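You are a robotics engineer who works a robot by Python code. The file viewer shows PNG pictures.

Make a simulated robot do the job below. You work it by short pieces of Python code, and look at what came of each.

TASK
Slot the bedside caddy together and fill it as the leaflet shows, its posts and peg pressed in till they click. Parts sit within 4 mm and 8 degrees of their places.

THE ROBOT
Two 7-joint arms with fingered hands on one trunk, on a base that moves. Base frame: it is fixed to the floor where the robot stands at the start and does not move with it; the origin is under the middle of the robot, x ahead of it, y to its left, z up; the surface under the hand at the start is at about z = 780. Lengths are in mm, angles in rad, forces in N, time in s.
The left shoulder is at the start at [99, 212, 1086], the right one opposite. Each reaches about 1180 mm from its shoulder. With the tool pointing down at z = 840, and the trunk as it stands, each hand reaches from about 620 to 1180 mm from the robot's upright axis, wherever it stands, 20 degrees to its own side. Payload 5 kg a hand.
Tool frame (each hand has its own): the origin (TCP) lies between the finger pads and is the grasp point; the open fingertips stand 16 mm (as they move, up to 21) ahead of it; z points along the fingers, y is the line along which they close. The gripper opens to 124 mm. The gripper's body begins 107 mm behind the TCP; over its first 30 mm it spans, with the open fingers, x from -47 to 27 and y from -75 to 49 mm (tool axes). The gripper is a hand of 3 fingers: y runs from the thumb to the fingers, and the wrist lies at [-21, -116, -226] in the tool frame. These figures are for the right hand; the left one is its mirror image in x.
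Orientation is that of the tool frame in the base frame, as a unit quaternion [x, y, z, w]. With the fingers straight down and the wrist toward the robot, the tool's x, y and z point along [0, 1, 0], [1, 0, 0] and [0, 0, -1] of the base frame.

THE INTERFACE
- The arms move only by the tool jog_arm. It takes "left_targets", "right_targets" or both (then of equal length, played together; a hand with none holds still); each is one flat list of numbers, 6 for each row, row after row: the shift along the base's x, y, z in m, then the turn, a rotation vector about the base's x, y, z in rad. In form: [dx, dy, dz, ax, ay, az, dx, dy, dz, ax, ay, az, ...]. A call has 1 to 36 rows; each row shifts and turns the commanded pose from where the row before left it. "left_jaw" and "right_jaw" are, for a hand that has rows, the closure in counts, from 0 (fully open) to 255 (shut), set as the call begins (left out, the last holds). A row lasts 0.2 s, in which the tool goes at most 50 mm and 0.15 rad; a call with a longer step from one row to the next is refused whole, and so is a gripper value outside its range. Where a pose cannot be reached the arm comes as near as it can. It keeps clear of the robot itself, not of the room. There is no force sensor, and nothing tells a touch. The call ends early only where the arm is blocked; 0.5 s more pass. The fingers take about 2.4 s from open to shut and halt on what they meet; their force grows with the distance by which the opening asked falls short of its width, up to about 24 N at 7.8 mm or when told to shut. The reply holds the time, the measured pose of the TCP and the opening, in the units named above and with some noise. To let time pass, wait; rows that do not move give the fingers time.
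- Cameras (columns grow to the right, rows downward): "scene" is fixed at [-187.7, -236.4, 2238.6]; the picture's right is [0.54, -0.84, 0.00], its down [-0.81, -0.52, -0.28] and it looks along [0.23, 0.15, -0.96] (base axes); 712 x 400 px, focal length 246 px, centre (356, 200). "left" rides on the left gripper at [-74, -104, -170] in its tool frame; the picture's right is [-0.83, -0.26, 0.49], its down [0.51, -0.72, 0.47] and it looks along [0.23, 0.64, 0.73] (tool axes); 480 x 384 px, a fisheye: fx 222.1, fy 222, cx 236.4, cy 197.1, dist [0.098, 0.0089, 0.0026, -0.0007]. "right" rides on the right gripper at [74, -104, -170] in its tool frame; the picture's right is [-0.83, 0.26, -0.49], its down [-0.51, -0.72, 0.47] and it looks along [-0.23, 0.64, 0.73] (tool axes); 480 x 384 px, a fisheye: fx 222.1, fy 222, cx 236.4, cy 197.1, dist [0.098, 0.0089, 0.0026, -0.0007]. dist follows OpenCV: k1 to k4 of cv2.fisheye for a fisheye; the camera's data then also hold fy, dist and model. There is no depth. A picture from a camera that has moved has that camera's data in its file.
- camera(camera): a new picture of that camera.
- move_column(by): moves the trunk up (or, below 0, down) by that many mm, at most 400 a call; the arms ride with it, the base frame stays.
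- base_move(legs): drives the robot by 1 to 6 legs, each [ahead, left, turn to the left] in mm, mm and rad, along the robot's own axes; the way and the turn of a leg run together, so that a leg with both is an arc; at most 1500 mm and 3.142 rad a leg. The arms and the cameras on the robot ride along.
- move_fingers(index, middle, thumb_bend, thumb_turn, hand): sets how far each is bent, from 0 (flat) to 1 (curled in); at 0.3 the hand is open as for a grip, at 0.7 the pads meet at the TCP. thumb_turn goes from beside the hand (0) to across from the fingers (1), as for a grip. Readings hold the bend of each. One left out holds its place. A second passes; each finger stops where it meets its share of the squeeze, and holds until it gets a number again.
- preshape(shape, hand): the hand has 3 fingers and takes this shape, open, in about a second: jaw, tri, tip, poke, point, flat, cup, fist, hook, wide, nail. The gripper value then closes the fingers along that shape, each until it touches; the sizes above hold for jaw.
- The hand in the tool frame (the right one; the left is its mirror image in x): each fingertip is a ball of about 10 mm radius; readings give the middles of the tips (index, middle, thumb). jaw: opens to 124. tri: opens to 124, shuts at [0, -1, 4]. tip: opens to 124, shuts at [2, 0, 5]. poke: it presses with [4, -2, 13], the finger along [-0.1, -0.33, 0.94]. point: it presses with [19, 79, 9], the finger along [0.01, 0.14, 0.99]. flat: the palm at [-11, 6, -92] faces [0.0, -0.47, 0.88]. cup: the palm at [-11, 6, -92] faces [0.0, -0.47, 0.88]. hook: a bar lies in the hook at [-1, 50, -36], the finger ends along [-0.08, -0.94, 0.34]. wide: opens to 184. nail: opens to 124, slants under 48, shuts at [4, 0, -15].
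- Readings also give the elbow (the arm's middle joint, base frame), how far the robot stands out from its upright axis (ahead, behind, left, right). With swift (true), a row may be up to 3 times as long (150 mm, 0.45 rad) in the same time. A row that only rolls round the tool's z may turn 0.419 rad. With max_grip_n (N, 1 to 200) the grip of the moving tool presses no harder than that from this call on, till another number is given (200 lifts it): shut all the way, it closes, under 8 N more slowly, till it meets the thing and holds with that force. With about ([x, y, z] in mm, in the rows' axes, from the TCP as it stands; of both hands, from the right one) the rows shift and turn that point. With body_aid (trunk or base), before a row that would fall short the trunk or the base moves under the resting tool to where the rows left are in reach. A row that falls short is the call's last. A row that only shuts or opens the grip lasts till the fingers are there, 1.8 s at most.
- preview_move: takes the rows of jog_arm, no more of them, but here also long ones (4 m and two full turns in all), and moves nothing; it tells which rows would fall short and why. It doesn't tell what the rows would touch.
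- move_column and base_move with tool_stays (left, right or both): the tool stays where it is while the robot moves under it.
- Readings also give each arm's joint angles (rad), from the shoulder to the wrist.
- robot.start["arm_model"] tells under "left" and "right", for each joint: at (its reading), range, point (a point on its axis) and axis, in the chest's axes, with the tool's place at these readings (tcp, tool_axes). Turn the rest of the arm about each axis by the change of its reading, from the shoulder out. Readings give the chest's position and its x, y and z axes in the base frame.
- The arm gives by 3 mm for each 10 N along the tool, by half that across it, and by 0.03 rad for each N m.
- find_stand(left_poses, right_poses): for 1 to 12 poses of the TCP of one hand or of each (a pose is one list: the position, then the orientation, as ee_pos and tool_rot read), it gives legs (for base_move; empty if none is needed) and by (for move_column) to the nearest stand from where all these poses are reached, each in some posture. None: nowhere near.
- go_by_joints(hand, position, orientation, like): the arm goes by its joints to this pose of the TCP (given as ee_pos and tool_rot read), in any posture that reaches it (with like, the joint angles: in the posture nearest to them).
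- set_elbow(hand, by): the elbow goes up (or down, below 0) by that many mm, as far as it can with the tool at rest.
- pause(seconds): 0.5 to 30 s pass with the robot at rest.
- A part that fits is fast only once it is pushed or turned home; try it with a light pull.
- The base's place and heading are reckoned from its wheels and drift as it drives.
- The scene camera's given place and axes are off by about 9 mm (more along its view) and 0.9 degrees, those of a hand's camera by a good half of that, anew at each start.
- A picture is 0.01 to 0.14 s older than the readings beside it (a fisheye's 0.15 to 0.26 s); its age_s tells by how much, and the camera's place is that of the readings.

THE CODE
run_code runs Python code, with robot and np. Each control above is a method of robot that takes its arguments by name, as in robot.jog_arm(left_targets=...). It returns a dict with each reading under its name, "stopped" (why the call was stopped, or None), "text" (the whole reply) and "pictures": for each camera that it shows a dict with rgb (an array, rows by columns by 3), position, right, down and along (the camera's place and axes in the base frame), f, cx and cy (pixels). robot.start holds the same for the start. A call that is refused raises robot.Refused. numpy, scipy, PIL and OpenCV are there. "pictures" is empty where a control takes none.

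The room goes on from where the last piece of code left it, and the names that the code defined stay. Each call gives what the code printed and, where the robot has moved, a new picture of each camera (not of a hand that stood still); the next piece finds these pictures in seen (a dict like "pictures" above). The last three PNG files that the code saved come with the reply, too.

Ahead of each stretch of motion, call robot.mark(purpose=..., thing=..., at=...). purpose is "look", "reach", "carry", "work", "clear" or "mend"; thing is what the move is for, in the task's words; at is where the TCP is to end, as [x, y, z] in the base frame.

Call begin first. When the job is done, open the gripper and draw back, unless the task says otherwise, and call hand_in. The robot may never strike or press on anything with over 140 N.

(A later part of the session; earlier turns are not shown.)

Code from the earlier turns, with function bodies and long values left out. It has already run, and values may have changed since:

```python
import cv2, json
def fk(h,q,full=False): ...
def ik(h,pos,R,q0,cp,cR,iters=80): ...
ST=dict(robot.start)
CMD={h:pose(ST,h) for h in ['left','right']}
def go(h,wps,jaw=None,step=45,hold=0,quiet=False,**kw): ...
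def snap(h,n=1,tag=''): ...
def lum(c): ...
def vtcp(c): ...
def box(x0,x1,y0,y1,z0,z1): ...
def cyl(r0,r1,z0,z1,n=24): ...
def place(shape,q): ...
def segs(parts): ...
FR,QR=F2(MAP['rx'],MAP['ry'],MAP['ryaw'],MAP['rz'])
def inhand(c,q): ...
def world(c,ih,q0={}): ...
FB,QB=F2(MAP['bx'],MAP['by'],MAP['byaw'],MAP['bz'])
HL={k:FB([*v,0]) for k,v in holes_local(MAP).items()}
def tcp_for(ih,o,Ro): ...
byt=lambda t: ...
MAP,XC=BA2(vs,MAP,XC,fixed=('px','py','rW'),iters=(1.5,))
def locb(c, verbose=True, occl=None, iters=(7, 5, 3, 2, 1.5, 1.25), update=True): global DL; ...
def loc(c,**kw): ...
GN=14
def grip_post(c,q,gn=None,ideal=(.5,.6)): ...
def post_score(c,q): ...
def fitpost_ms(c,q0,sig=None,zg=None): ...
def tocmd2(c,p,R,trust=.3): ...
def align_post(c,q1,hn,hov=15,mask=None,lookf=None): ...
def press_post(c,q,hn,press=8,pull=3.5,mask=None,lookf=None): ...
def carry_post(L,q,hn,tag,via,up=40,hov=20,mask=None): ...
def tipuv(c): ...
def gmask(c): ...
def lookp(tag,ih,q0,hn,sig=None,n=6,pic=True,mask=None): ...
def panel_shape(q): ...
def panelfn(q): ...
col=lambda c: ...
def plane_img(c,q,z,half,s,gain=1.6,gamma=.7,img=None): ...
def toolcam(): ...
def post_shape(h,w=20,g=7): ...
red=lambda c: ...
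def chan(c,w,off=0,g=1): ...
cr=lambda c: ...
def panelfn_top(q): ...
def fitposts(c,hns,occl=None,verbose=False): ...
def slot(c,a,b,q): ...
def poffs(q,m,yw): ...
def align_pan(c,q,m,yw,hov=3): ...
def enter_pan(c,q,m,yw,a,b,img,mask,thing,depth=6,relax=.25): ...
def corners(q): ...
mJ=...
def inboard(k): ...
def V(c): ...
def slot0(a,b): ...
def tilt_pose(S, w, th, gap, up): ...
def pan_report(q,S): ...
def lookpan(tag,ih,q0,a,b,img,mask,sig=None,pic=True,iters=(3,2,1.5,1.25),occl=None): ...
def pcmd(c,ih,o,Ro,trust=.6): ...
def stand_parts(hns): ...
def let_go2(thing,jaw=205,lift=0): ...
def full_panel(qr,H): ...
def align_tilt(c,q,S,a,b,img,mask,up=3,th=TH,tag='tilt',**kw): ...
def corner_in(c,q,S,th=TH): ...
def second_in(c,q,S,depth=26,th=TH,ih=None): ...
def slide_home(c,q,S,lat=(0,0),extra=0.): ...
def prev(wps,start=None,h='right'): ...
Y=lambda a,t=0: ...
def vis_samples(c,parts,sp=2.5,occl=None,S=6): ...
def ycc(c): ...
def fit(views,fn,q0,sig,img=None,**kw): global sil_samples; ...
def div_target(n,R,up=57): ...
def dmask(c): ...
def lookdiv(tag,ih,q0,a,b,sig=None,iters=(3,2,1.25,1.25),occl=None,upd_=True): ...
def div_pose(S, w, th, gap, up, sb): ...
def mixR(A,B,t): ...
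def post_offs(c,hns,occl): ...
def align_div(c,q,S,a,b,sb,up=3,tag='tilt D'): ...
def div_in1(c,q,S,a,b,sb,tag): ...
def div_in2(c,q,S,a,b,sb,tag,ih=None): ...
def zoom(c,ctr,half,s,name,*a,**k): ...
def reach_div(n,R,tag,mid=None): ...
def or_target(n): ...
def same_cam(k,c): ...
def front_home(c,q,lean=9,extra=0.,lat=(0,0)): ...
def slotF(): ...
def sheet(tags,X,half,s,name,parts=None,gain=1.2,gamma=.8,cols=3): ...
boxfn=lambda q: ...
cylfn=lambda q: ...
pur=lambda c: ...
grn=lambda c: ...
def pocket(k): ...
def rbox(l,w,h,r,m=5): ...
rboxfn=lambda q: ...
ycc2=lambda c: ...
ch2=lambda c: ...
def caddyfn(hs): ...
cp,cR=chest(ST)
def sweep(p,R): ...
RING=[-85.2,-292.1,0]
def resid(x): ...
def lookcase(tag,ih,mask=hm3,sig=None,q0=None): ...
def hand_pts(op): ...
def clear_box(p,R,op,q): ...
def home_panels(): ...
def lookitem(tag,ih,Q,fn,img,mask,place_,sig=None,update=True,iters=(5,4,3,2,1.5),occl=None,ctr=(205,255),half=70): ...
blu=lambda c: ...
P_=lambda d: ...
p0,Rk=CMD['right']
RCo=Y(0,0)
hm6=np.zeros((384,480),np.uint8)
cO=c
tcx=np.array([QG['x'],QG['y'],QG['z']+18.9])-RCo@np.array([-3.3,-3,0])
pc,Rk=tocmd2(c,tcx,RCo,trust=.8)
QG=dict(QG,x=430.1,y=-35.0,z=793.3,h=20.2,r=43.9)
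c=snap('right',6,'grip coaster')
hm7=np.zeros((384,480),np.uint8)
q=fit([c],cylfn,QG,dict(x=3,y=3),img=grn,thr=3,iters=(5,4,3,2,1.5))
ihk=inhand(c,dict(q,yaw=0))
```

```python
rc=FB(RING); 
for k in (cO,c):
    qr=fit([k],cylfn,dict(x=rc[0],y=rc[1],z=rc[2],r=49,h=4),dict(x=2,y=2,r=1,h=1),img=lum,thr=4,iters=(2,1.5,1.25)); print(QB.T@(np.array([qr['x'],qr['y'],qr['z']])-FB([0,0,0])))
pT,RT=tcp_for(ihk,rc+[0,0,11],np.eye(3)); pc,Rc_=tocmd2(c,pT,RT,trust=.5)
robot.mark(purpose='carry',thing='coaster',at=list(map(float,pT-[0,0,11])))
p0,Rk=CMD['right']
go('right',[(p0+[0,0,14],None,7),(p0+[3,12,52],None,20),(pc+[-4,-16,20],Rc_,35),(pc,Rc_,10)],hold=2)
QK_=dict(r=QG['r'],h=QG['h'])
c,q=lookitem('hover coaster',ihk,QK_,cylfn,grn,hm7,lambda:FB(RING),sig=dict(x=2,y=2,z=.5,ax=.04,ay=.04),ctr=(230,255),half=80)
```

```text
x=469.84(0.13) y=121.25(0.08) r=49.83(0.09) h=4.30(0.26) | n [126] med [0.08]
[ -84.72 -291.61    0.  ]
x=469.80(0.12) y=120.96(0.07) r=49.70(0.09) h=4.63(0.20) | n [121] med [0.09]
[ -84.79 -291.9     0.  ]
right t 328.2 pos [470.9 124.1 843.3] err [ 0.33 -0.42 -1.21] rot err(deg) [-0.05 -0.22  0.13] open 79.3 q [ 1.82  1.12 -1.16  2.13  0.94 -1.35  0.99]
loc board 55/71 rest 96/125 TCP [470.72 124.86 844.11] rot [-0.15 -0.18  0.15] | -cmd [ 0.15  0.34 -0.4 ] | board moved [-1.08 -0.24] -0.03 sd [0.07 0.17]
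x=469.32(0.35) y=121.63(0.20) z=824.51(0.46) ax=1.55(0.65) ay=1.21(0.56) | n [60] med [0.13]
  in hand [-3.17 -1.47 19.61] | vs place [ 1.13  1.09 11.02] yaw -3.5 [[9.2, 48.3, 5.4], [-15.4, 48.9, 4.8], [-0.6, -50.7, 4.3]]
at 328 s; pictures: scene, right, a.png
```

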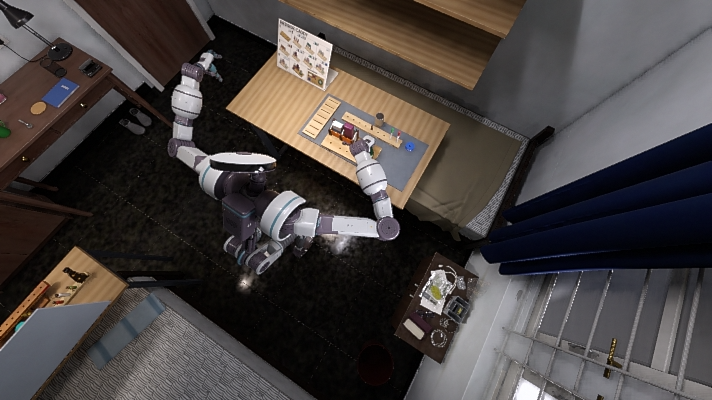

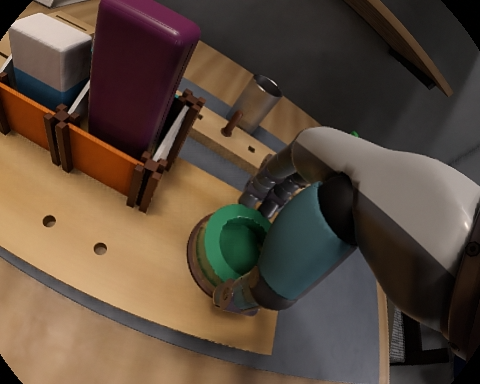

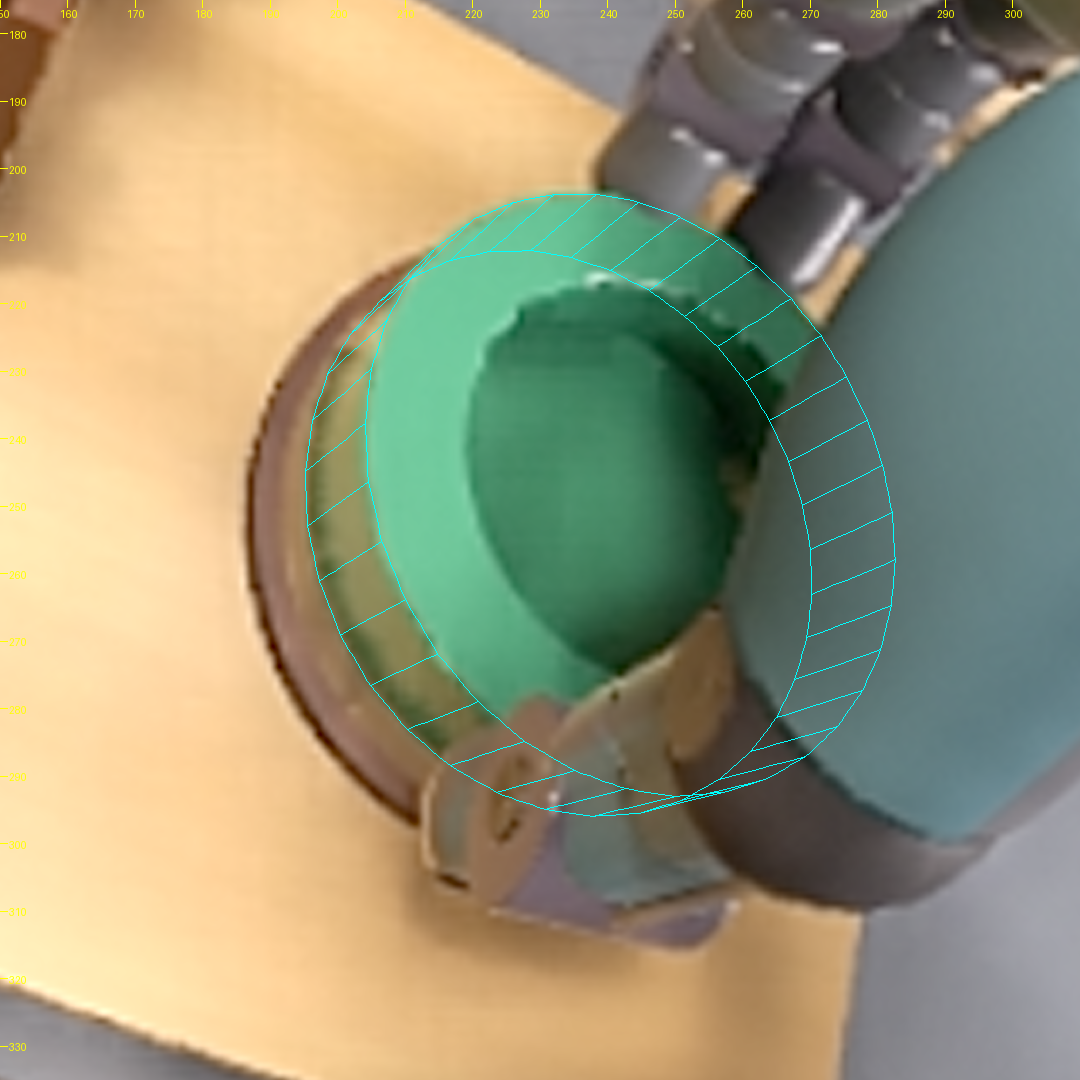

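```python
RING=[-85.0,-291.9,0]; rc=FB(RING)
qr=fit([c],cylfn,dict(x=rc[0],y=rc[1],z=rc[2],r=49.6,h=4.3),dict(x=1,y=1),img=lum,thr=4,iters=(2,1.5,1.25),occl=cylfn(q)); print(rc)
ihk=inhand(c,dict(q,yaw=0,ax=q['ax']*.4,ay=q['ay']*.4)); tg=(rc+np.array([qr['x'],qr['y'],rc[2]]))/2
P_=lambda z:pcmd(c,ihk,tg+[0,0,z],np.eye(3),trust=.9)
go('right',[(*P_(6.5),2.5),(*P_(.6),2)],hold=2)
c=snap('right',6,'home coaster'); c['cmd']=CMD['right']; c['mask']=hm7; locb(c,iters=(4,3,2,1.5,1.25),update=False)
q=fit([c],cylfn,world(c,ihk,QK_),dict(x=2,y=2,z=.5,ax=.02,ay=.02),img=grn,thr=3,iters=(2,1.5)); print(np.array([q['x'],q['y'],q['z']])-FB(RING),ST['right_fingertips'])
zoom(V(c),(230,255),62,8.6,'a.png',1.2,.8)
```

```text
x=468.65(0.10) y=120.58(0.06) | n [43] med [0.09]
[468.45 120.69 813.49]
right t 329.7 pos [468.3 123.5 835.5] err [-1.38 -0.26  1.44] rot err(deg) [ 0.09 -0.06  0.13] open 79.3 q [ 1.81  1.13 -1.16  2.13  0.91 -1.33  0.99]
loc board 54/69 rest 90/122 TCP [468.89 122.75 834.69] rot [-0.45 -0.6   0.15] | -cmd [-0.8  -1.01  0.63] | board moved [0.04 0.05] 0.01 sd [0.07 0.16]
x=467.95(0.34) y=119.26(0.19) z=814.87(0.46) ax=0.27(0.58) ay=0.88(0.49) | n [58] med [0.14]
[-0.49 -1.43  1.38] [[9.2, 48.3, 5.4], [-15.4, 48.9, 4.8], [-0.6, -50.7, 4.3]]
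at 330 s; pictures: scene, right, a.png
```

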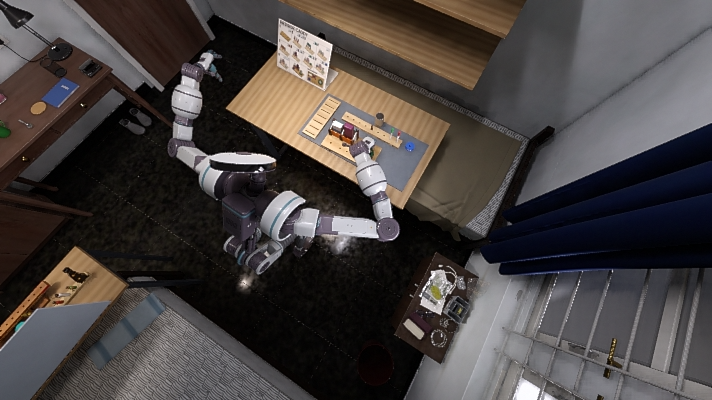

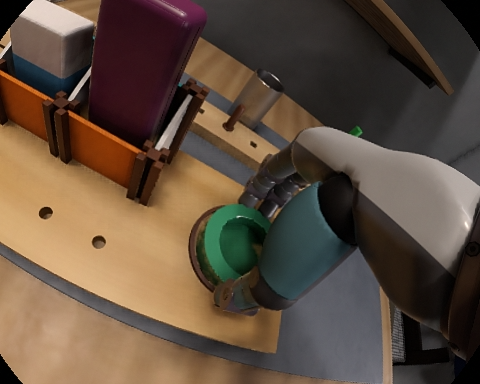

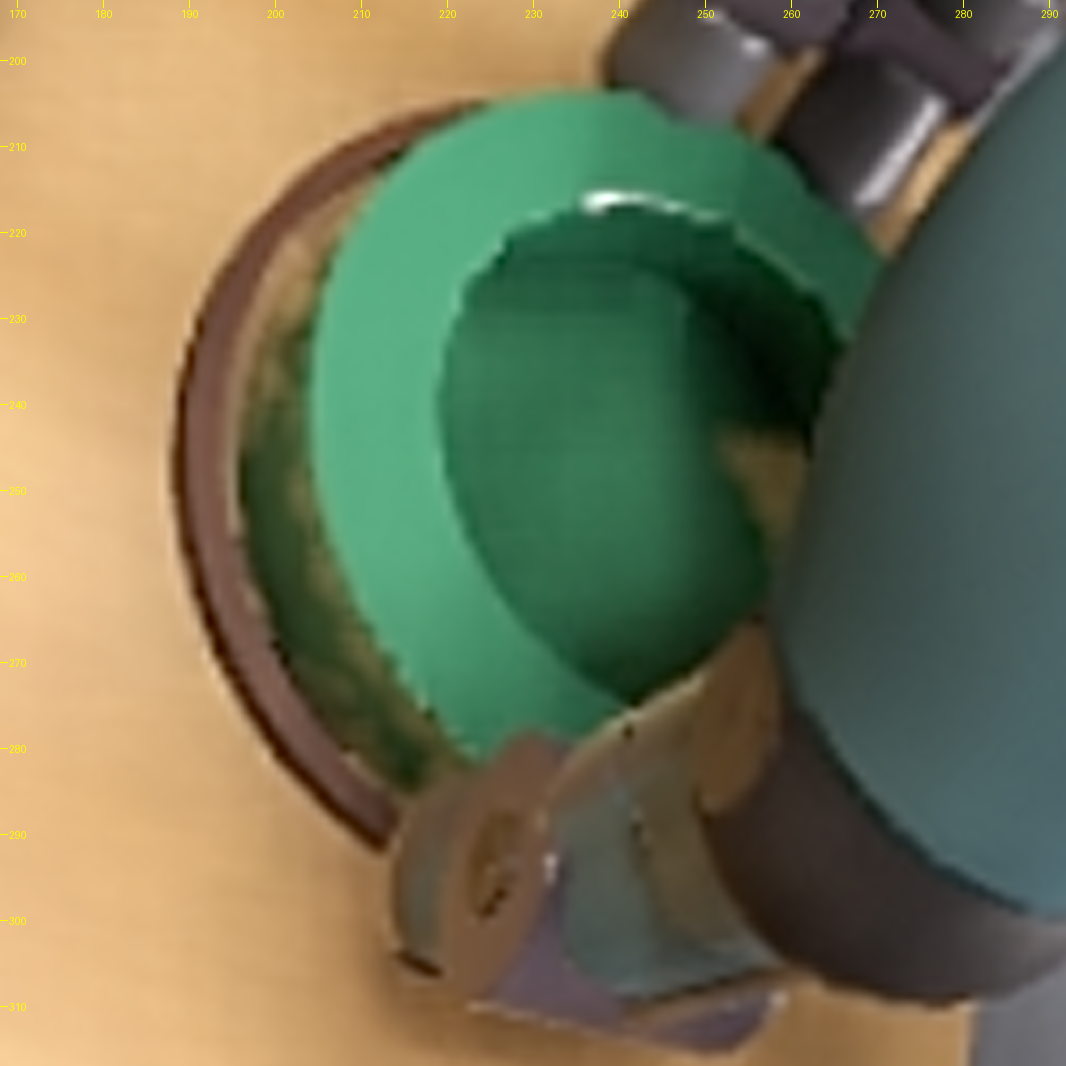

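```python
pg=FR([-30.15,-30-47*4,0]); print(pg)
pv=[byt(t) for t in ['rel case','at coaster','over coaster','home coaster','at s3','at t1','at s2','at t2','hover D1','in D1','ring case','hover h13']]
sheet(pv,pg+[0,0,18],22,8.5,'a.png',gain=1.4,gamma=.7,cols=4)
```

```text
[643.57 188.17 809.16]
at 330 s; pictures: a.png
```

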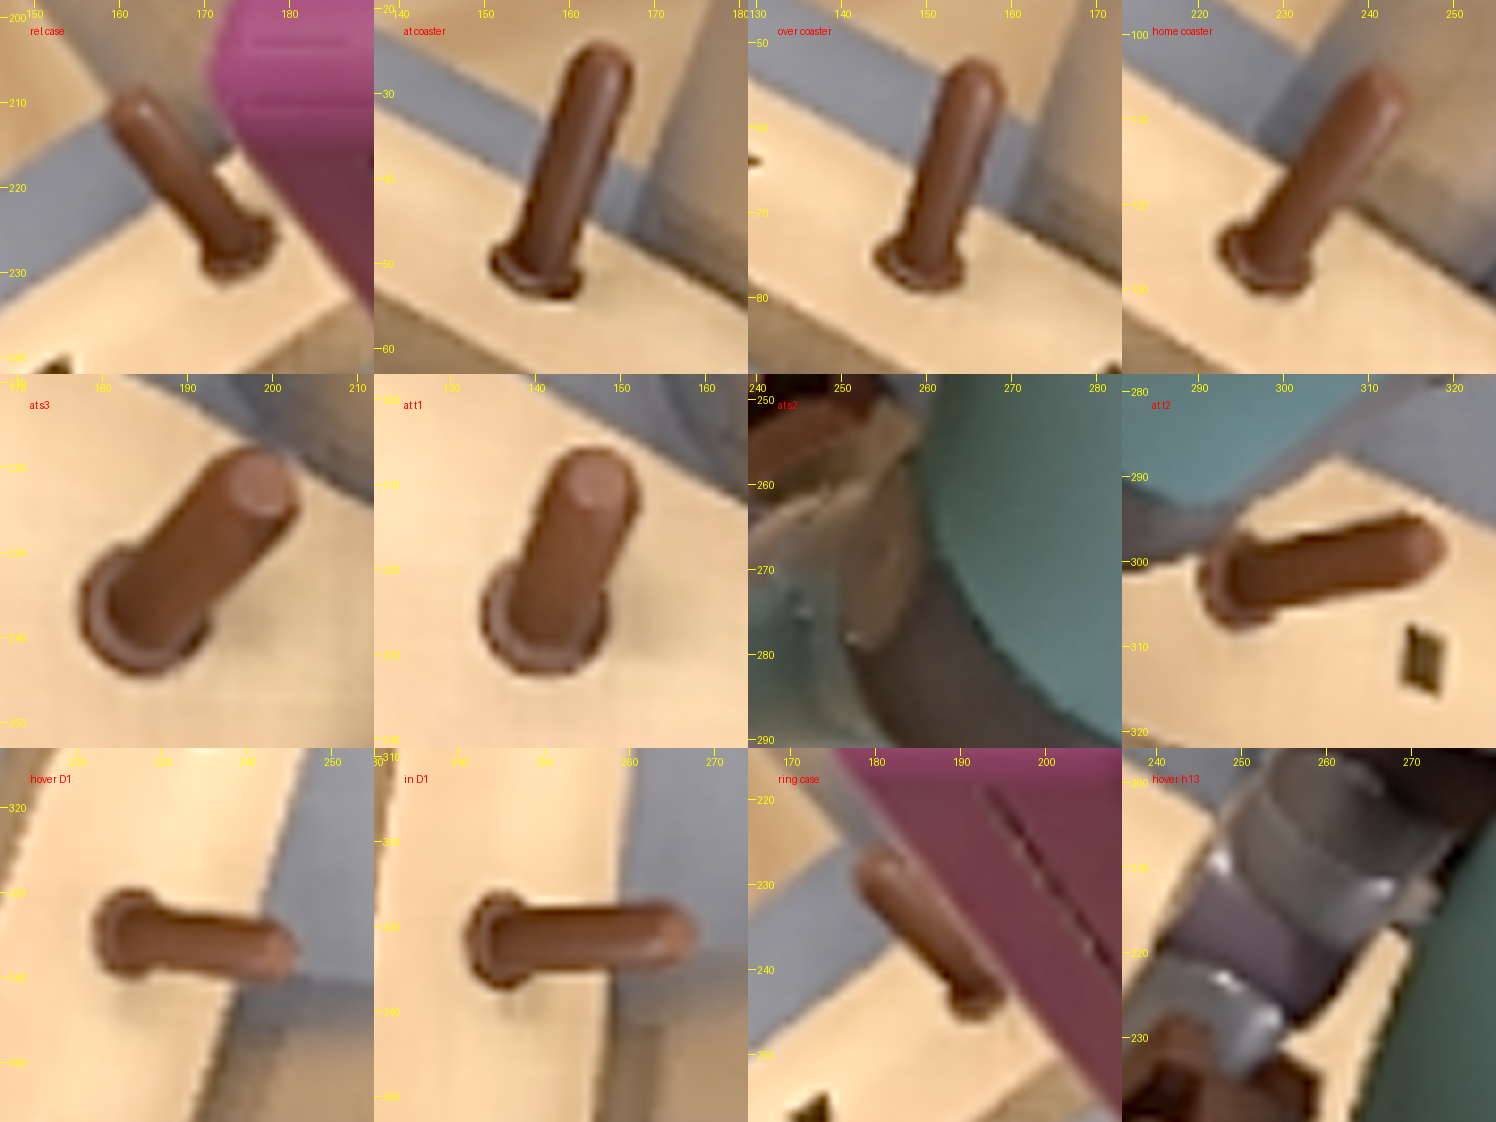

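```python
def peg_shape(q,ten=False):
    s=[cyl(q['rf'],q['rf'],0,q['tf'],20),cyl(q['r'],q['r'],q['tf'],q['h']-3,16),cyl(q['r'],q['r']-2,q['h']-3,q['h'],16)]
    return s+([box(-5,5,-5,5,-q.get('tl',12),0)] if ten else [])
pegfn=lambda q:place(peg_shape(q),q); pegfn2=lambda q:place(peg_shape(q,True),q)
gv=[byt(t) for t in ['at coaster','over coaster','home coaster','at s3','at t1','hover D1','in D1','at t2']]
PG=fit(gv,pegfn,dict(x=pg[0],y=pg[1],z=pg[2],rf=8,tf=2.5,r=5,h=45),dict(x=1,y=1,rf=1,tf=1,r=1,h=4),img=lum,thr=4,iters=(3,2,1.5,1.25))
def pen_shape(q): return [cyl(q['r'],q['r'],q.get('z0',0),q['h']-q['hc'],14),cyl(q['rc'],q['rc'],q['h']-q['hc'],q['h'],14)]
penfn=lambda q:place(pen_shape(q),q)
kv=[byt(t) for t in ['at coaster','over coaster','rel case','hover T1','hover box']]
PEN={}
for nm,j in (('green',7),('red',8)):
    o=FR([-30.15,-30-47*j,0]); PEN[nm]=fit(kv,penfn,dict(x=o[0],y=o[1],z=o[2],r=4.5,rc=5.5,h=135,hc=42,ax=0,ay=0),dict(x=1,y=1,r=1,rc=1,h=8,ax=.03,ay=.03),img=ycc2,thr=4,iters=(5,4,3,2,1.5)); print(o)
tv=[byt(t) for t in ['at coaster','over coaster','rel case','home coaster','hover coaster','at s3','at t1','hover D1']]
QT=fit(tv,cylfn,dict(x=712,y=168,z=793,r=24,r1=27,h=88),dict(x=6,y=6,r=3,r1=3,h=8),img=ycc2,thr=4,iters=(7,6,5,4,3,2,1.5))
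sheet(tv+[byt('hover T1')],[680,110,850],70,3.6,'a.png',pegfn(PG)+penfn(PEN['red'])+penfn(PEN['green'])+cylfn(QT))
```

```text
x=643.88(0.05) y=188.29(0.03) rf=9.08(0.05) tf=1.78(0.20) r=6.02(0.03) h=43.47(0.09) | n [110, 121, 109, 89, 103, 94, 86, 61] med [0.15, 0.15, 0.28, 0.69, 0.14, 0.2, 0.12, 0.22]
x=647.54(0.12) y=47.35(0.06) r=5.23(0.03) rc=6.02(0.04) h=129.77(0.29) ax=0.21(0.04) ay=-0.20(0.09) | n [171, 167, 106, 212, 193] med [0.08, 0.1, 0.34, 0.26, 0.31]
[647.45  47.22 809.16]
x=648.30(0.12) y=0.42(0.06) r=5.26(0.03) rc=6.07(0.04) h=124.85(0.30) ax=0.05(0.05) ay=0.06(0.10) | n [176, 176, 187, 209, 248] med [0.13, 0.12, 0.24, 0.24, 0.24]
[648.74   0.24 809.16]
x=714.24(0.10) y=174.18(0.02) r=28.25(0.04) r1=27.97(0.03) h=86.71(0.12) | n [133, 165, 151, 205, 214, 111, 140, 178] med [0.2, 0.2, 0.14, 0.2, 0.13, 0.32, 0.14, 0.35]
at 330 s; pictures: a.png
```

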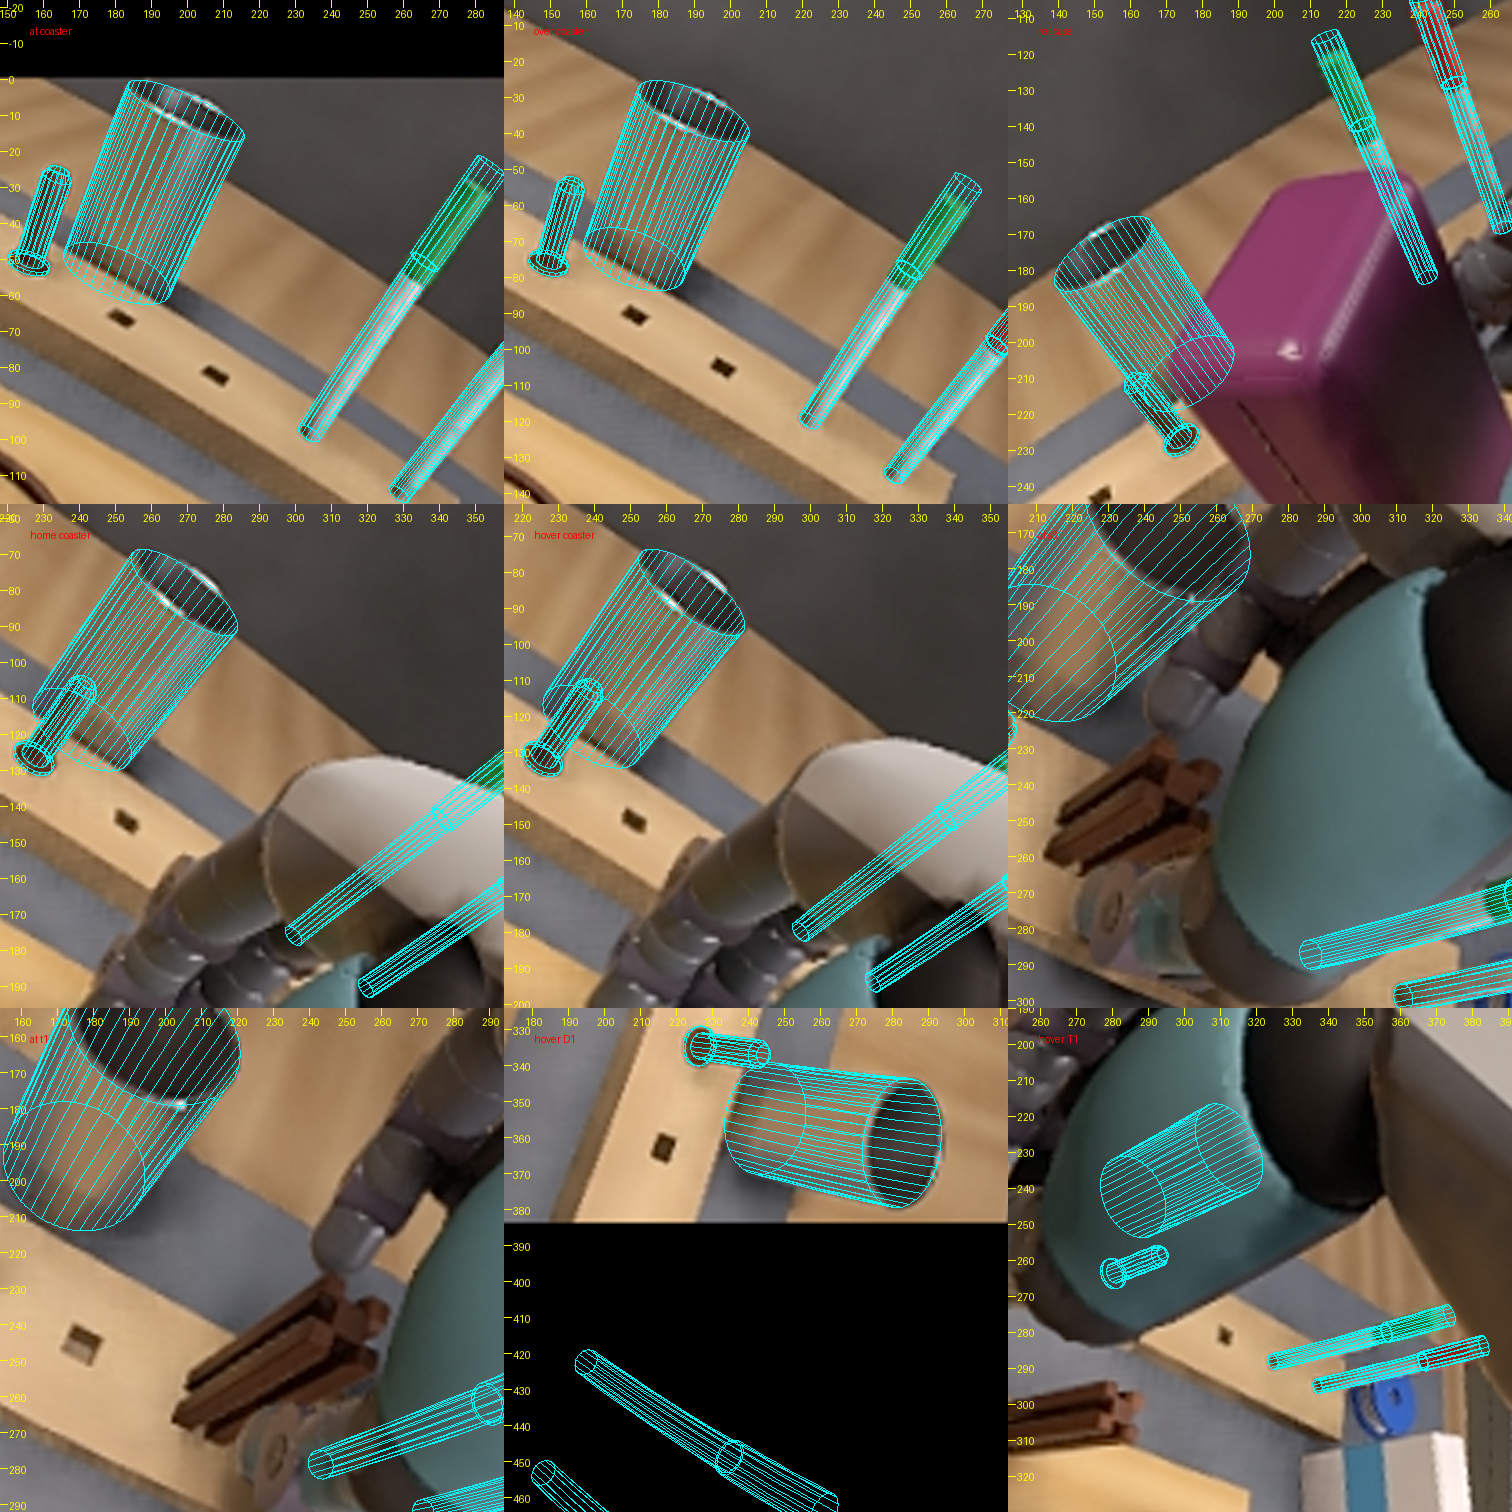

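```python
def camclear(qj):
    P_,R_,pts,axs=fk('right',qj,True); cam=P_+R_@np.array([74,-102,-169.]); a=axs[4]; d=cam-pts[5]; return round(float(d@a)),round(float(np.linalg.norm(d-a*(d@a))))
for t in ['at box','over box','hover D3','at d2','hover case2','over case2','at case']: print(t,camclear(byt(t)['st']['right_joint angles']),byt(t)['st']['right_joint angles'])
qq=np.array(ST['right_joint angles'])
for p_,y_ in (((644,188,844),45),((644,188,844),60),((644,188,844),90),((409,357,850),60),((714,174,865),0),((672,-90,812),0),((648,0,905),0),((648,0,905),-45)):
    q_,e=ik('right',np.array(p_,float),Y(y_),qq,cp,cR); print(p_,y_,q_.round(2),camclear(q_))
print(GN)
```

```text
at box (-108, 29) [1.95, 0.813, -0.953, 1.012, 1.859, -1.866, -1.518]
over box (-109, 23) [1.986, 0.801, -0.923, 1.004, 1.852, -1.915, -1.485]
hover D3 (-11, 111) [2.445, 0.721, -1.656, 1.833, 1.857, -0.881, -0.408]
at d2 (-70, 87) [2.189, 0.019, -1.538, 0.829, 2.129, -1.922, -2.304]
hover case2 (53, 98) [2.075, 0.7, -0.97, 1.941, 1.079, -1.78, 0.965]
over case2 (-24, 109) [1.609, 0.909, -0.461, 1.93, 1.393, -1.602, 0.01]
at case (88, 68) [2.449, 1.072, -2.009, 1.632, 1.115, -1.669, 2.098]
(644, 188, 844) 45 [ 1.93  0.79 -1.18  1.46  1.47 -1.1  -0.18] (-12, 111)
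(644, 188, 844) 60 [ 1.94  0.75 -1.17  1.35  1.65 -1.17 -0.54] (-43, 103)
(644, 188, 844) 90 [ 1.98  0.63 -1.16  1.09  1.87 -1.46 -1.15] (-90, 66)
(409, 357, 850) 60 [ 1.89  0.83 -1.23  2.09  1.33 -1.13  0.18] (18, 110)
(714, 174, 865) 0 [ 1.97  0.67 -1.18  1.4   0.94 -1.27  0.69] (57, 96)
(672, -90, 812) 0 [ 1.87  1.   -1.15  1.34  1.17 -1.04  0.34] (35, 106)
(648, 0, 905) 0 [ 1.96  0.98 -1.12  1.53  1.11 -1.24  0.52] (43, 103)
(648, 0, 905) -45 [ 1.98  0.86 -1.14  1.53  0.77 -1.68  1.3 ] (79, 79)
14
at 330 s; pictures: none, as the robot has not moved
```

```python
let_go2('coaster',25)
RP_=Y(60,0); tp=np.array([PG['x'],PG['y'],PG['z']+34.5])-RP_@np.array([-3.3,0,0])
p0,Rk=CMD['right']; robot.mark(purpose='reach',thing='peg',at=list(map(float,tp)))
go('right',[(p0+[0,0,14],None,7),(p0+[4,0,50],None,25)],quiet=True)
go('right',[(np.array([515,130,925.]),mixR(Rk,RP_,.2),35),(tp+[-12,-6,78],RP_,35),(tp+[0,0,34],RP_,18)],jaw=178,hold=2); print(ST['right_elbow'],ST['right_fingertips'])
c=snap('right',6,'over peg'); c['cmd']=CMD['right']
hm8=np.zeros((384,480),np.uint8); cv2.fillPoly(hm8,[np.array([(230,218),(245,185),(268,152),(298,135),(320,122),(480,150),(480,370),(420,335),(355,255),(335,270),(302,295),(262,296),(226,290),(217,278),(218,260),(250,252),(256,240),(236,230)],np.int32)],1)
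c['mask']=hm8; loc(c)
q=fit([c],pegfn,PG,dict(x=1,y=1),img=lum,thr=4,iters=(3,2,1.5,1.25)); print(vtcp(c)[0]-tp)
zoom(V(c),(225,250),55,10,'a.png',1.3,.75,segs=segs(pegfn(q)))
```

```text
right t 335.5 pos [640.  188.1 876.7] err [-1.02 -1.84 -0.96] rot err(deg) [ 0.19 -0.17 -0.13] open 36.5 q [ 1.94  0.74 -1.09  1.37  1.62 -1.25 -0.51]
[212.9, -117.3, 1004.0] [[7.1, 28.2, 5.2], [-16.3, 27.5, 5.5], [0.4, -29.0, 3.8]]
loc board 48/60 rest 215/272 TCP [643.61 189.78 875.82] rot [ 0.39  0.04 59.96] | -cmd [ 2.59 -0.15 -1.84] | board moved [1.16 1.49] 0.02 sd [0.09 0.24]
x=643.75(0.16) y=187.97(0.10) | n [48] med [0.15]
[ 2.59 -0.15 32.16]
at 336 s; pictures: scene, right, a.png
```

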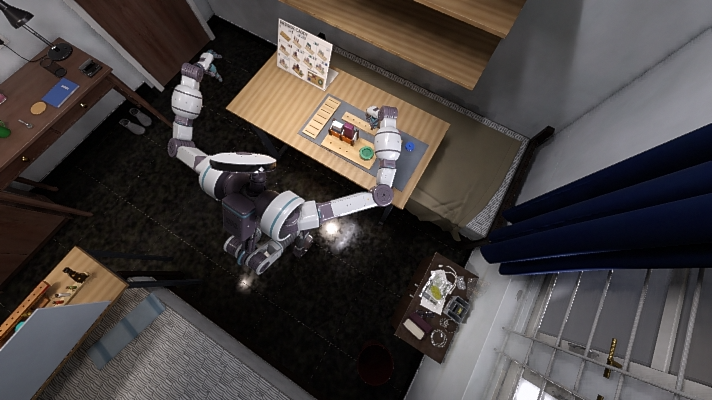

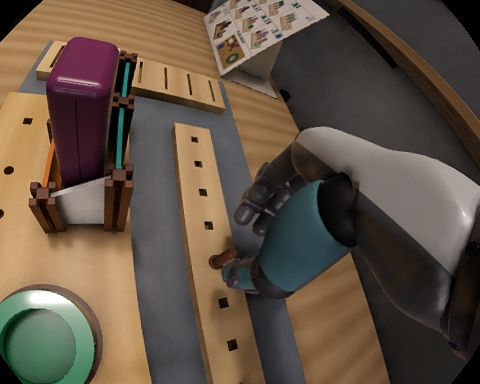

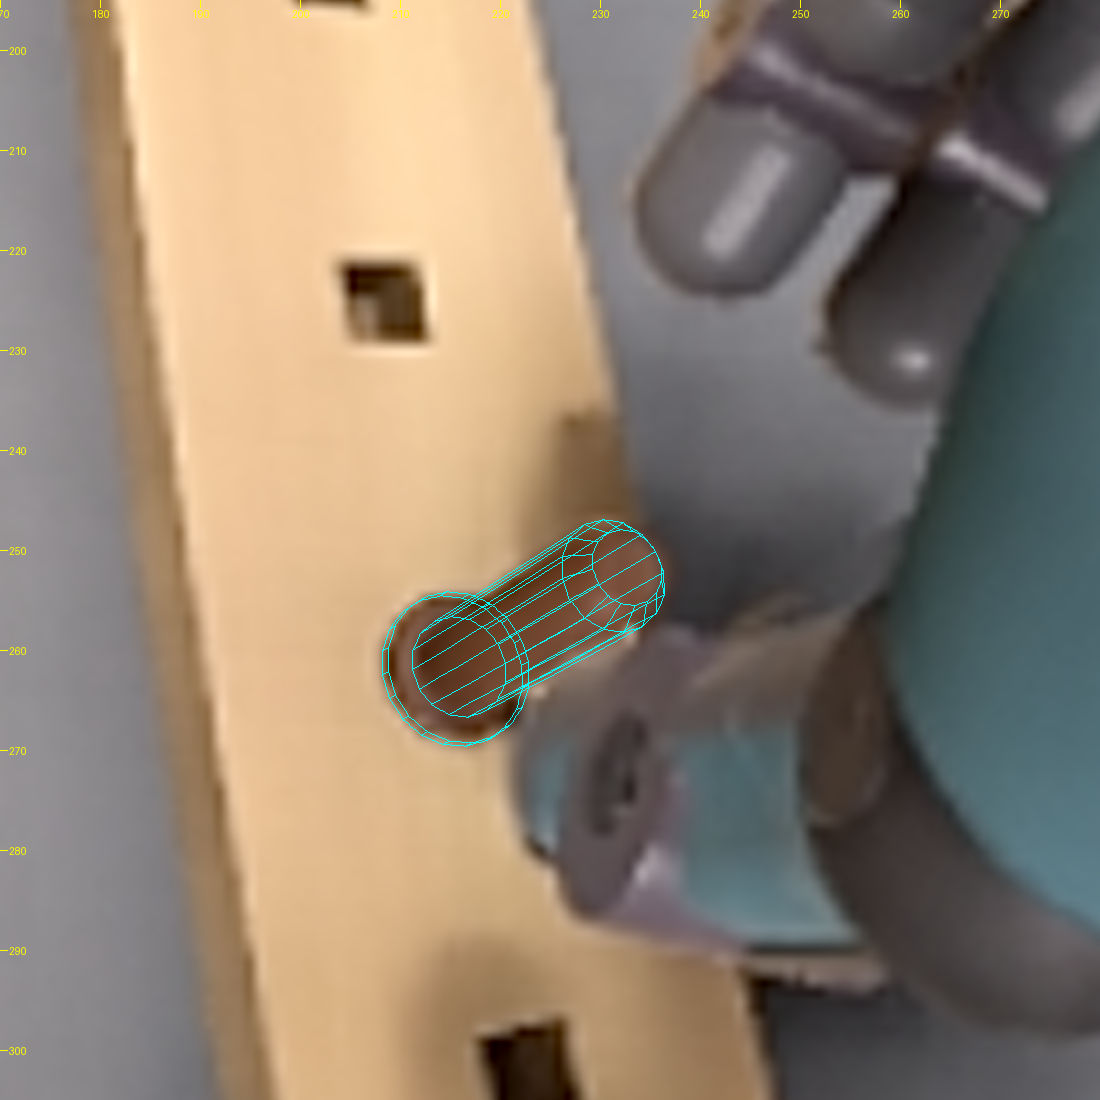

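```python
PG.update(x=643.8,y=188.1); tp=np.array([PG['x'],PG['y'],PG['z']+36])-RP_@np.array([-3.5,0,0]); pc,Rk=tocmd2(c,tp,RP_,trust=.85)
go('right',[(pc+[0,0,22],Rk,10),(pc,Rk,11)],hold=2)
c=snap('right',6,'at peg'); c['cmd']=CMD['right']; c['mask']=hm8; loc(c)
q=fit([c],pegfn,PG,dict(x=1,y=1),img=lum,thr=4,iters=(3,2,1.5,1.25)); print(inhand(c,q)[0],ST['right_fingertips'])
zoom(V(c),(235,245),40,13,'a.png',1.3,.75,segs=segs(pegfn(q)))
```

```text
right t 336.6 pos [636.2 190.5 846.7] err [-2.43  0.54 -0.08] rot err(deg) [ 0.38  0.08 -0.17] open 36.5 q [ 1.9   0.75 -1.09  1.38  1.6  -1.21 -0.52]
loc board 43/54 rest 212/259 TCP [640.76 190.11 845.6 ] rot [ 0.37 -0.05 59.85] | -cmd [ 2.13  0.15 -1.18] | board moved [1.16 1.67] -0.01 sd [0.09 0.27]
x=643.82(0.21) y=187.88(0.12) | n [48] med [0.24]
[-3.94 -0.53 36.41] [[7.1, 28.2, 5.2], [-16.3, 27.5, 5.5], [0.4, -29.0, 3.8]]
at 337 s; pictures: scene, right, a.png
```

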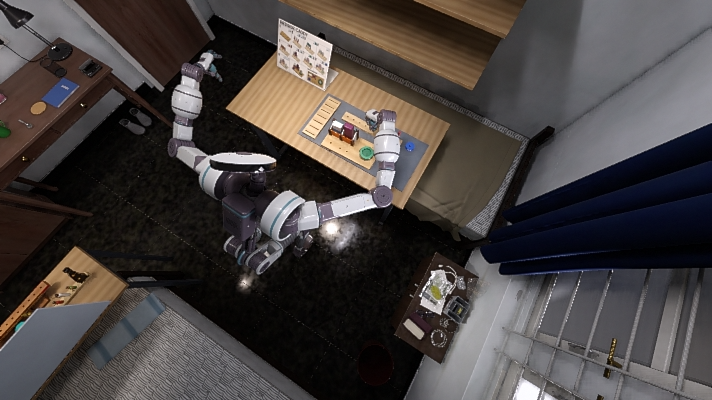

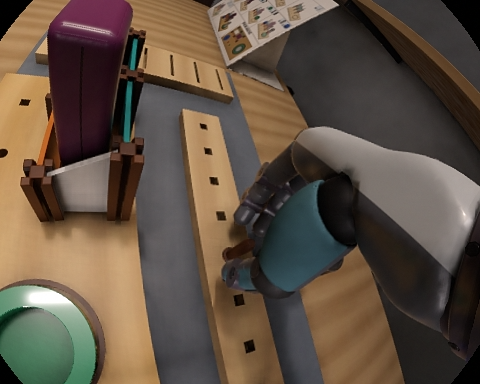

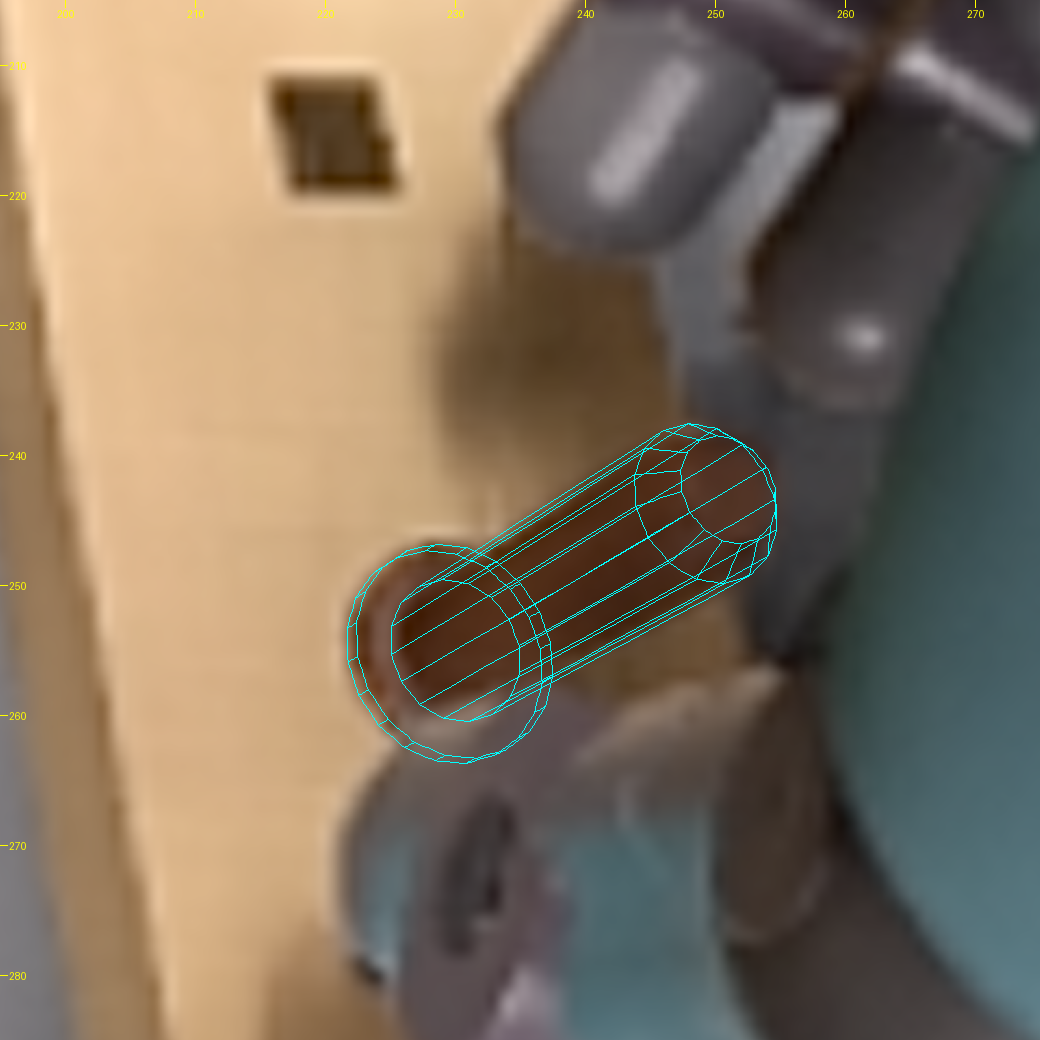

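```python
ihp=inhand(c,dict(q,yaw=MAP['ryaw'])); cAt=c
go('right',[],jaw=255,hold=1,max_grip_n=16); print(ST['right_fingertips'])
c=snap('right',6,'grip peg'); c['cmd']=CMD['right']; c['mask']=mJ; loc(c)
q=dict(PG,yaw=MAP['ryaw']); print(inhand(c,q)[0])
zoom(V(c),(235,245),30,18,'a.png',1.6,.7,segs=segs(pegfn(q)[:1])); zoom(V(c),(235,245),30,18,'b.png',1.6,.7)
```

```text
right t 338.7 pos [638.5 188.9 846.1] err [-0.13 -1.06 -0.68] rot err(deg) [ 0.38  0.08 -0.17] open 0.0 q [ 1.9   0.75 -1.09  1.38  1.61 -1.21 -0.52]
[[9.5, 5.4, 2.1], [-16.0, 11.3, 4.5], [0.4, -8.5, 2.8]]
loc board 45/55 rest 217/262 TCP [640.75 189.78 845.5 ] rot [ 0.34 -0.06 59.88] | -cmd [ 2.13 -0.18 -1.27] | board moved [1.07 1.83] 0.01 sd [0.08 0.26]
[-3.64 -0.06 36.32]
at 339 s; pictures: scene, right, a.png, b.png
```

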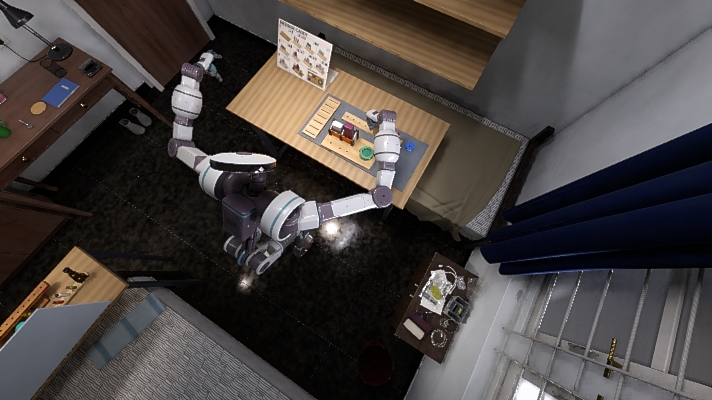

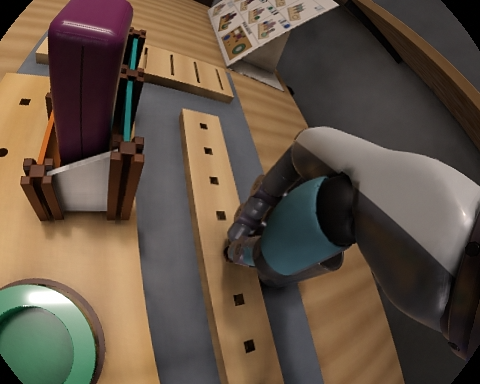

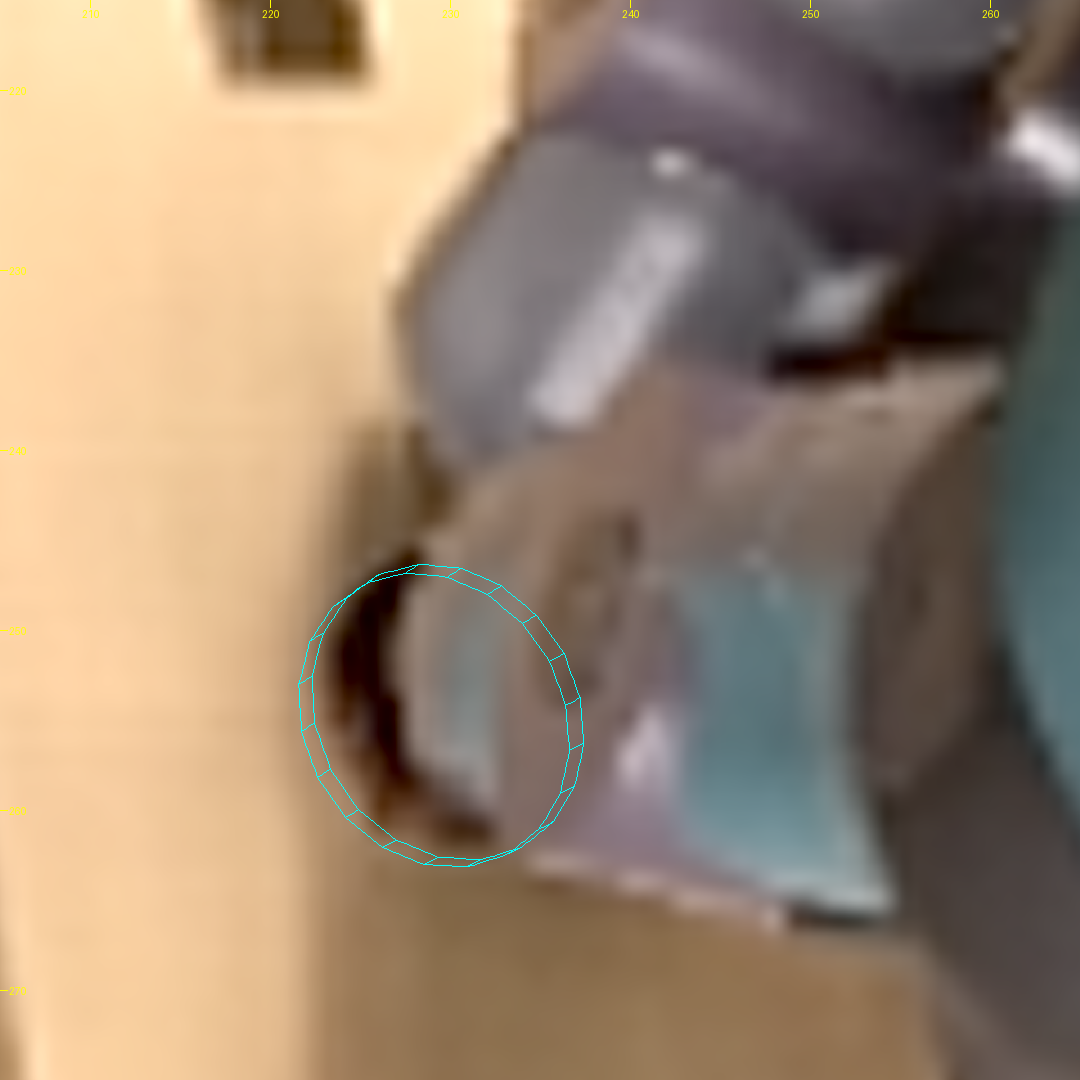

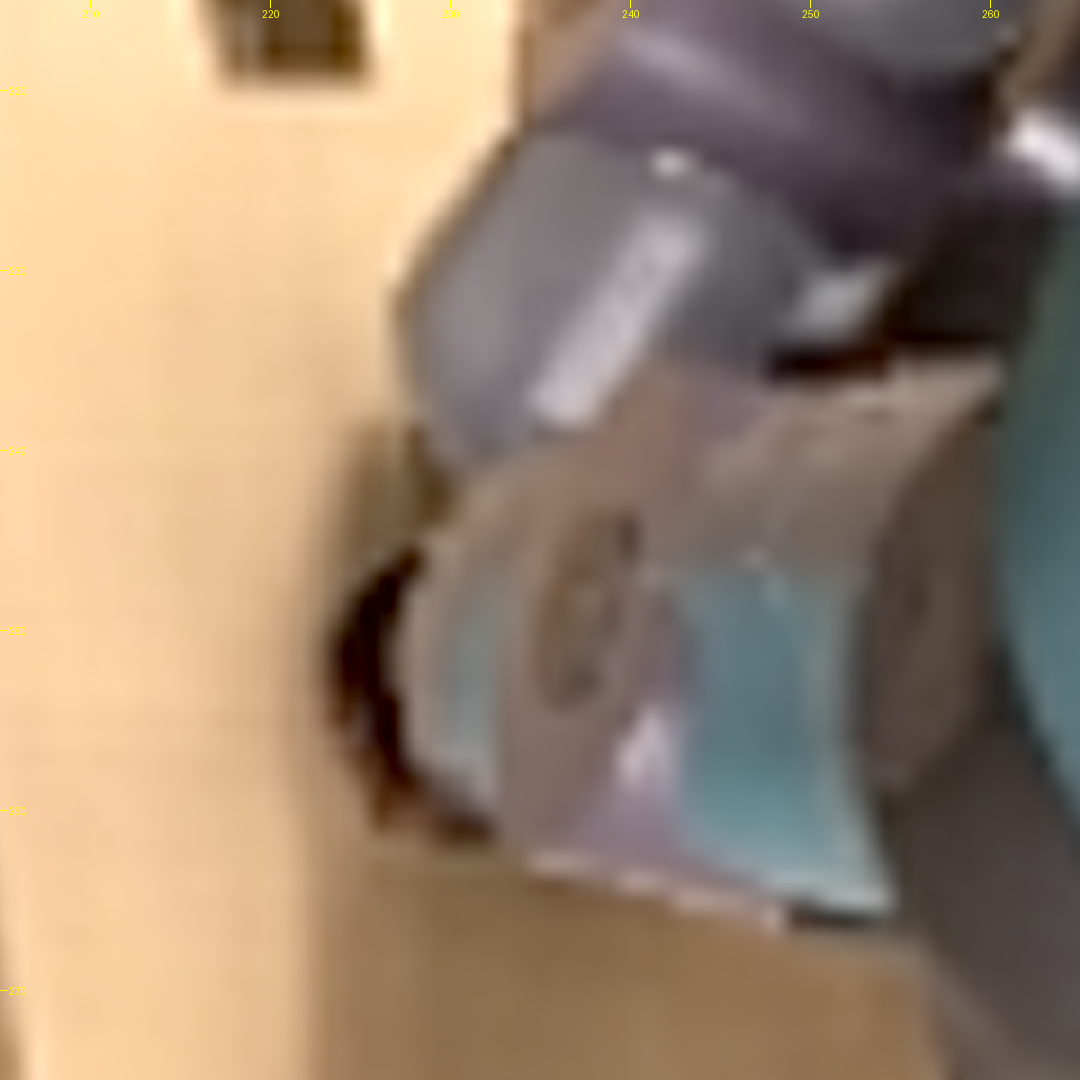

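```python
def circum(ft):
    ft=np.array(ft)[:,:2]; A_=2*(ft[:2]-ft[2]); b_=(ft[:2]**2).sum(1)-(ft[2]**2).sum(); x=np.linalg.solve(A_,b_); return x,np.linalg.norm(ft[2]-x)
print(circum(ST['right_fingertips']))
p0,Rk=CMD['right']; robot.mark(purpose='carry',thing='peg',at=list(map(float,HL['hp']+[0,0,36])))
go('right',[(p0+Rk@[0,-3.8,0],None,2)],hold=2); print(ST['right_fingertips'],circum(ST['right_fingertips']))
c=snap('right',8,'ease peg'); c['cmd']=CMD['right']; c['mask']=mJ; loc(c)
q=dict(PG,yaw=MAP['ryaw']); print(inhand(c,q)[0])
zoom(V(c),(235,245),30,18,'a.png',1.6,.7,segs=segs(pegfn(q)[:1]))
```

```text
(array([-4.16,  4.41]), np.float64(13.696075923015734))
right t 339.8 pos [637.6 185.6 846.6] err [ 0.87 -1.07 -0.19] rot err(deg) [ 0.49  0.05 -0.17] open 0.1 q [ 1.89  0.75 -1.09  1.38  1.61 -1.21 -0.52]
[[9.5, 5.4, 2.1], [-16.0, 11.3, 4.5], [0.4, -8.5, 2.8]] (array([-4.16,  4.41]), np.float64(13.696075923015734))
loc board 45/58 rest 214/271 TCP [639.18 186.84 845.75] rot [ 0.35 -0.18 59.93] | -cmd [ 2.45  0.17 -1.04] | board moved [1.18 1.6 ] 0.02 sd [0.08 0.28]
[-3.5   3.2  36.59]
at 340 s; pictures: scene, a.png
```

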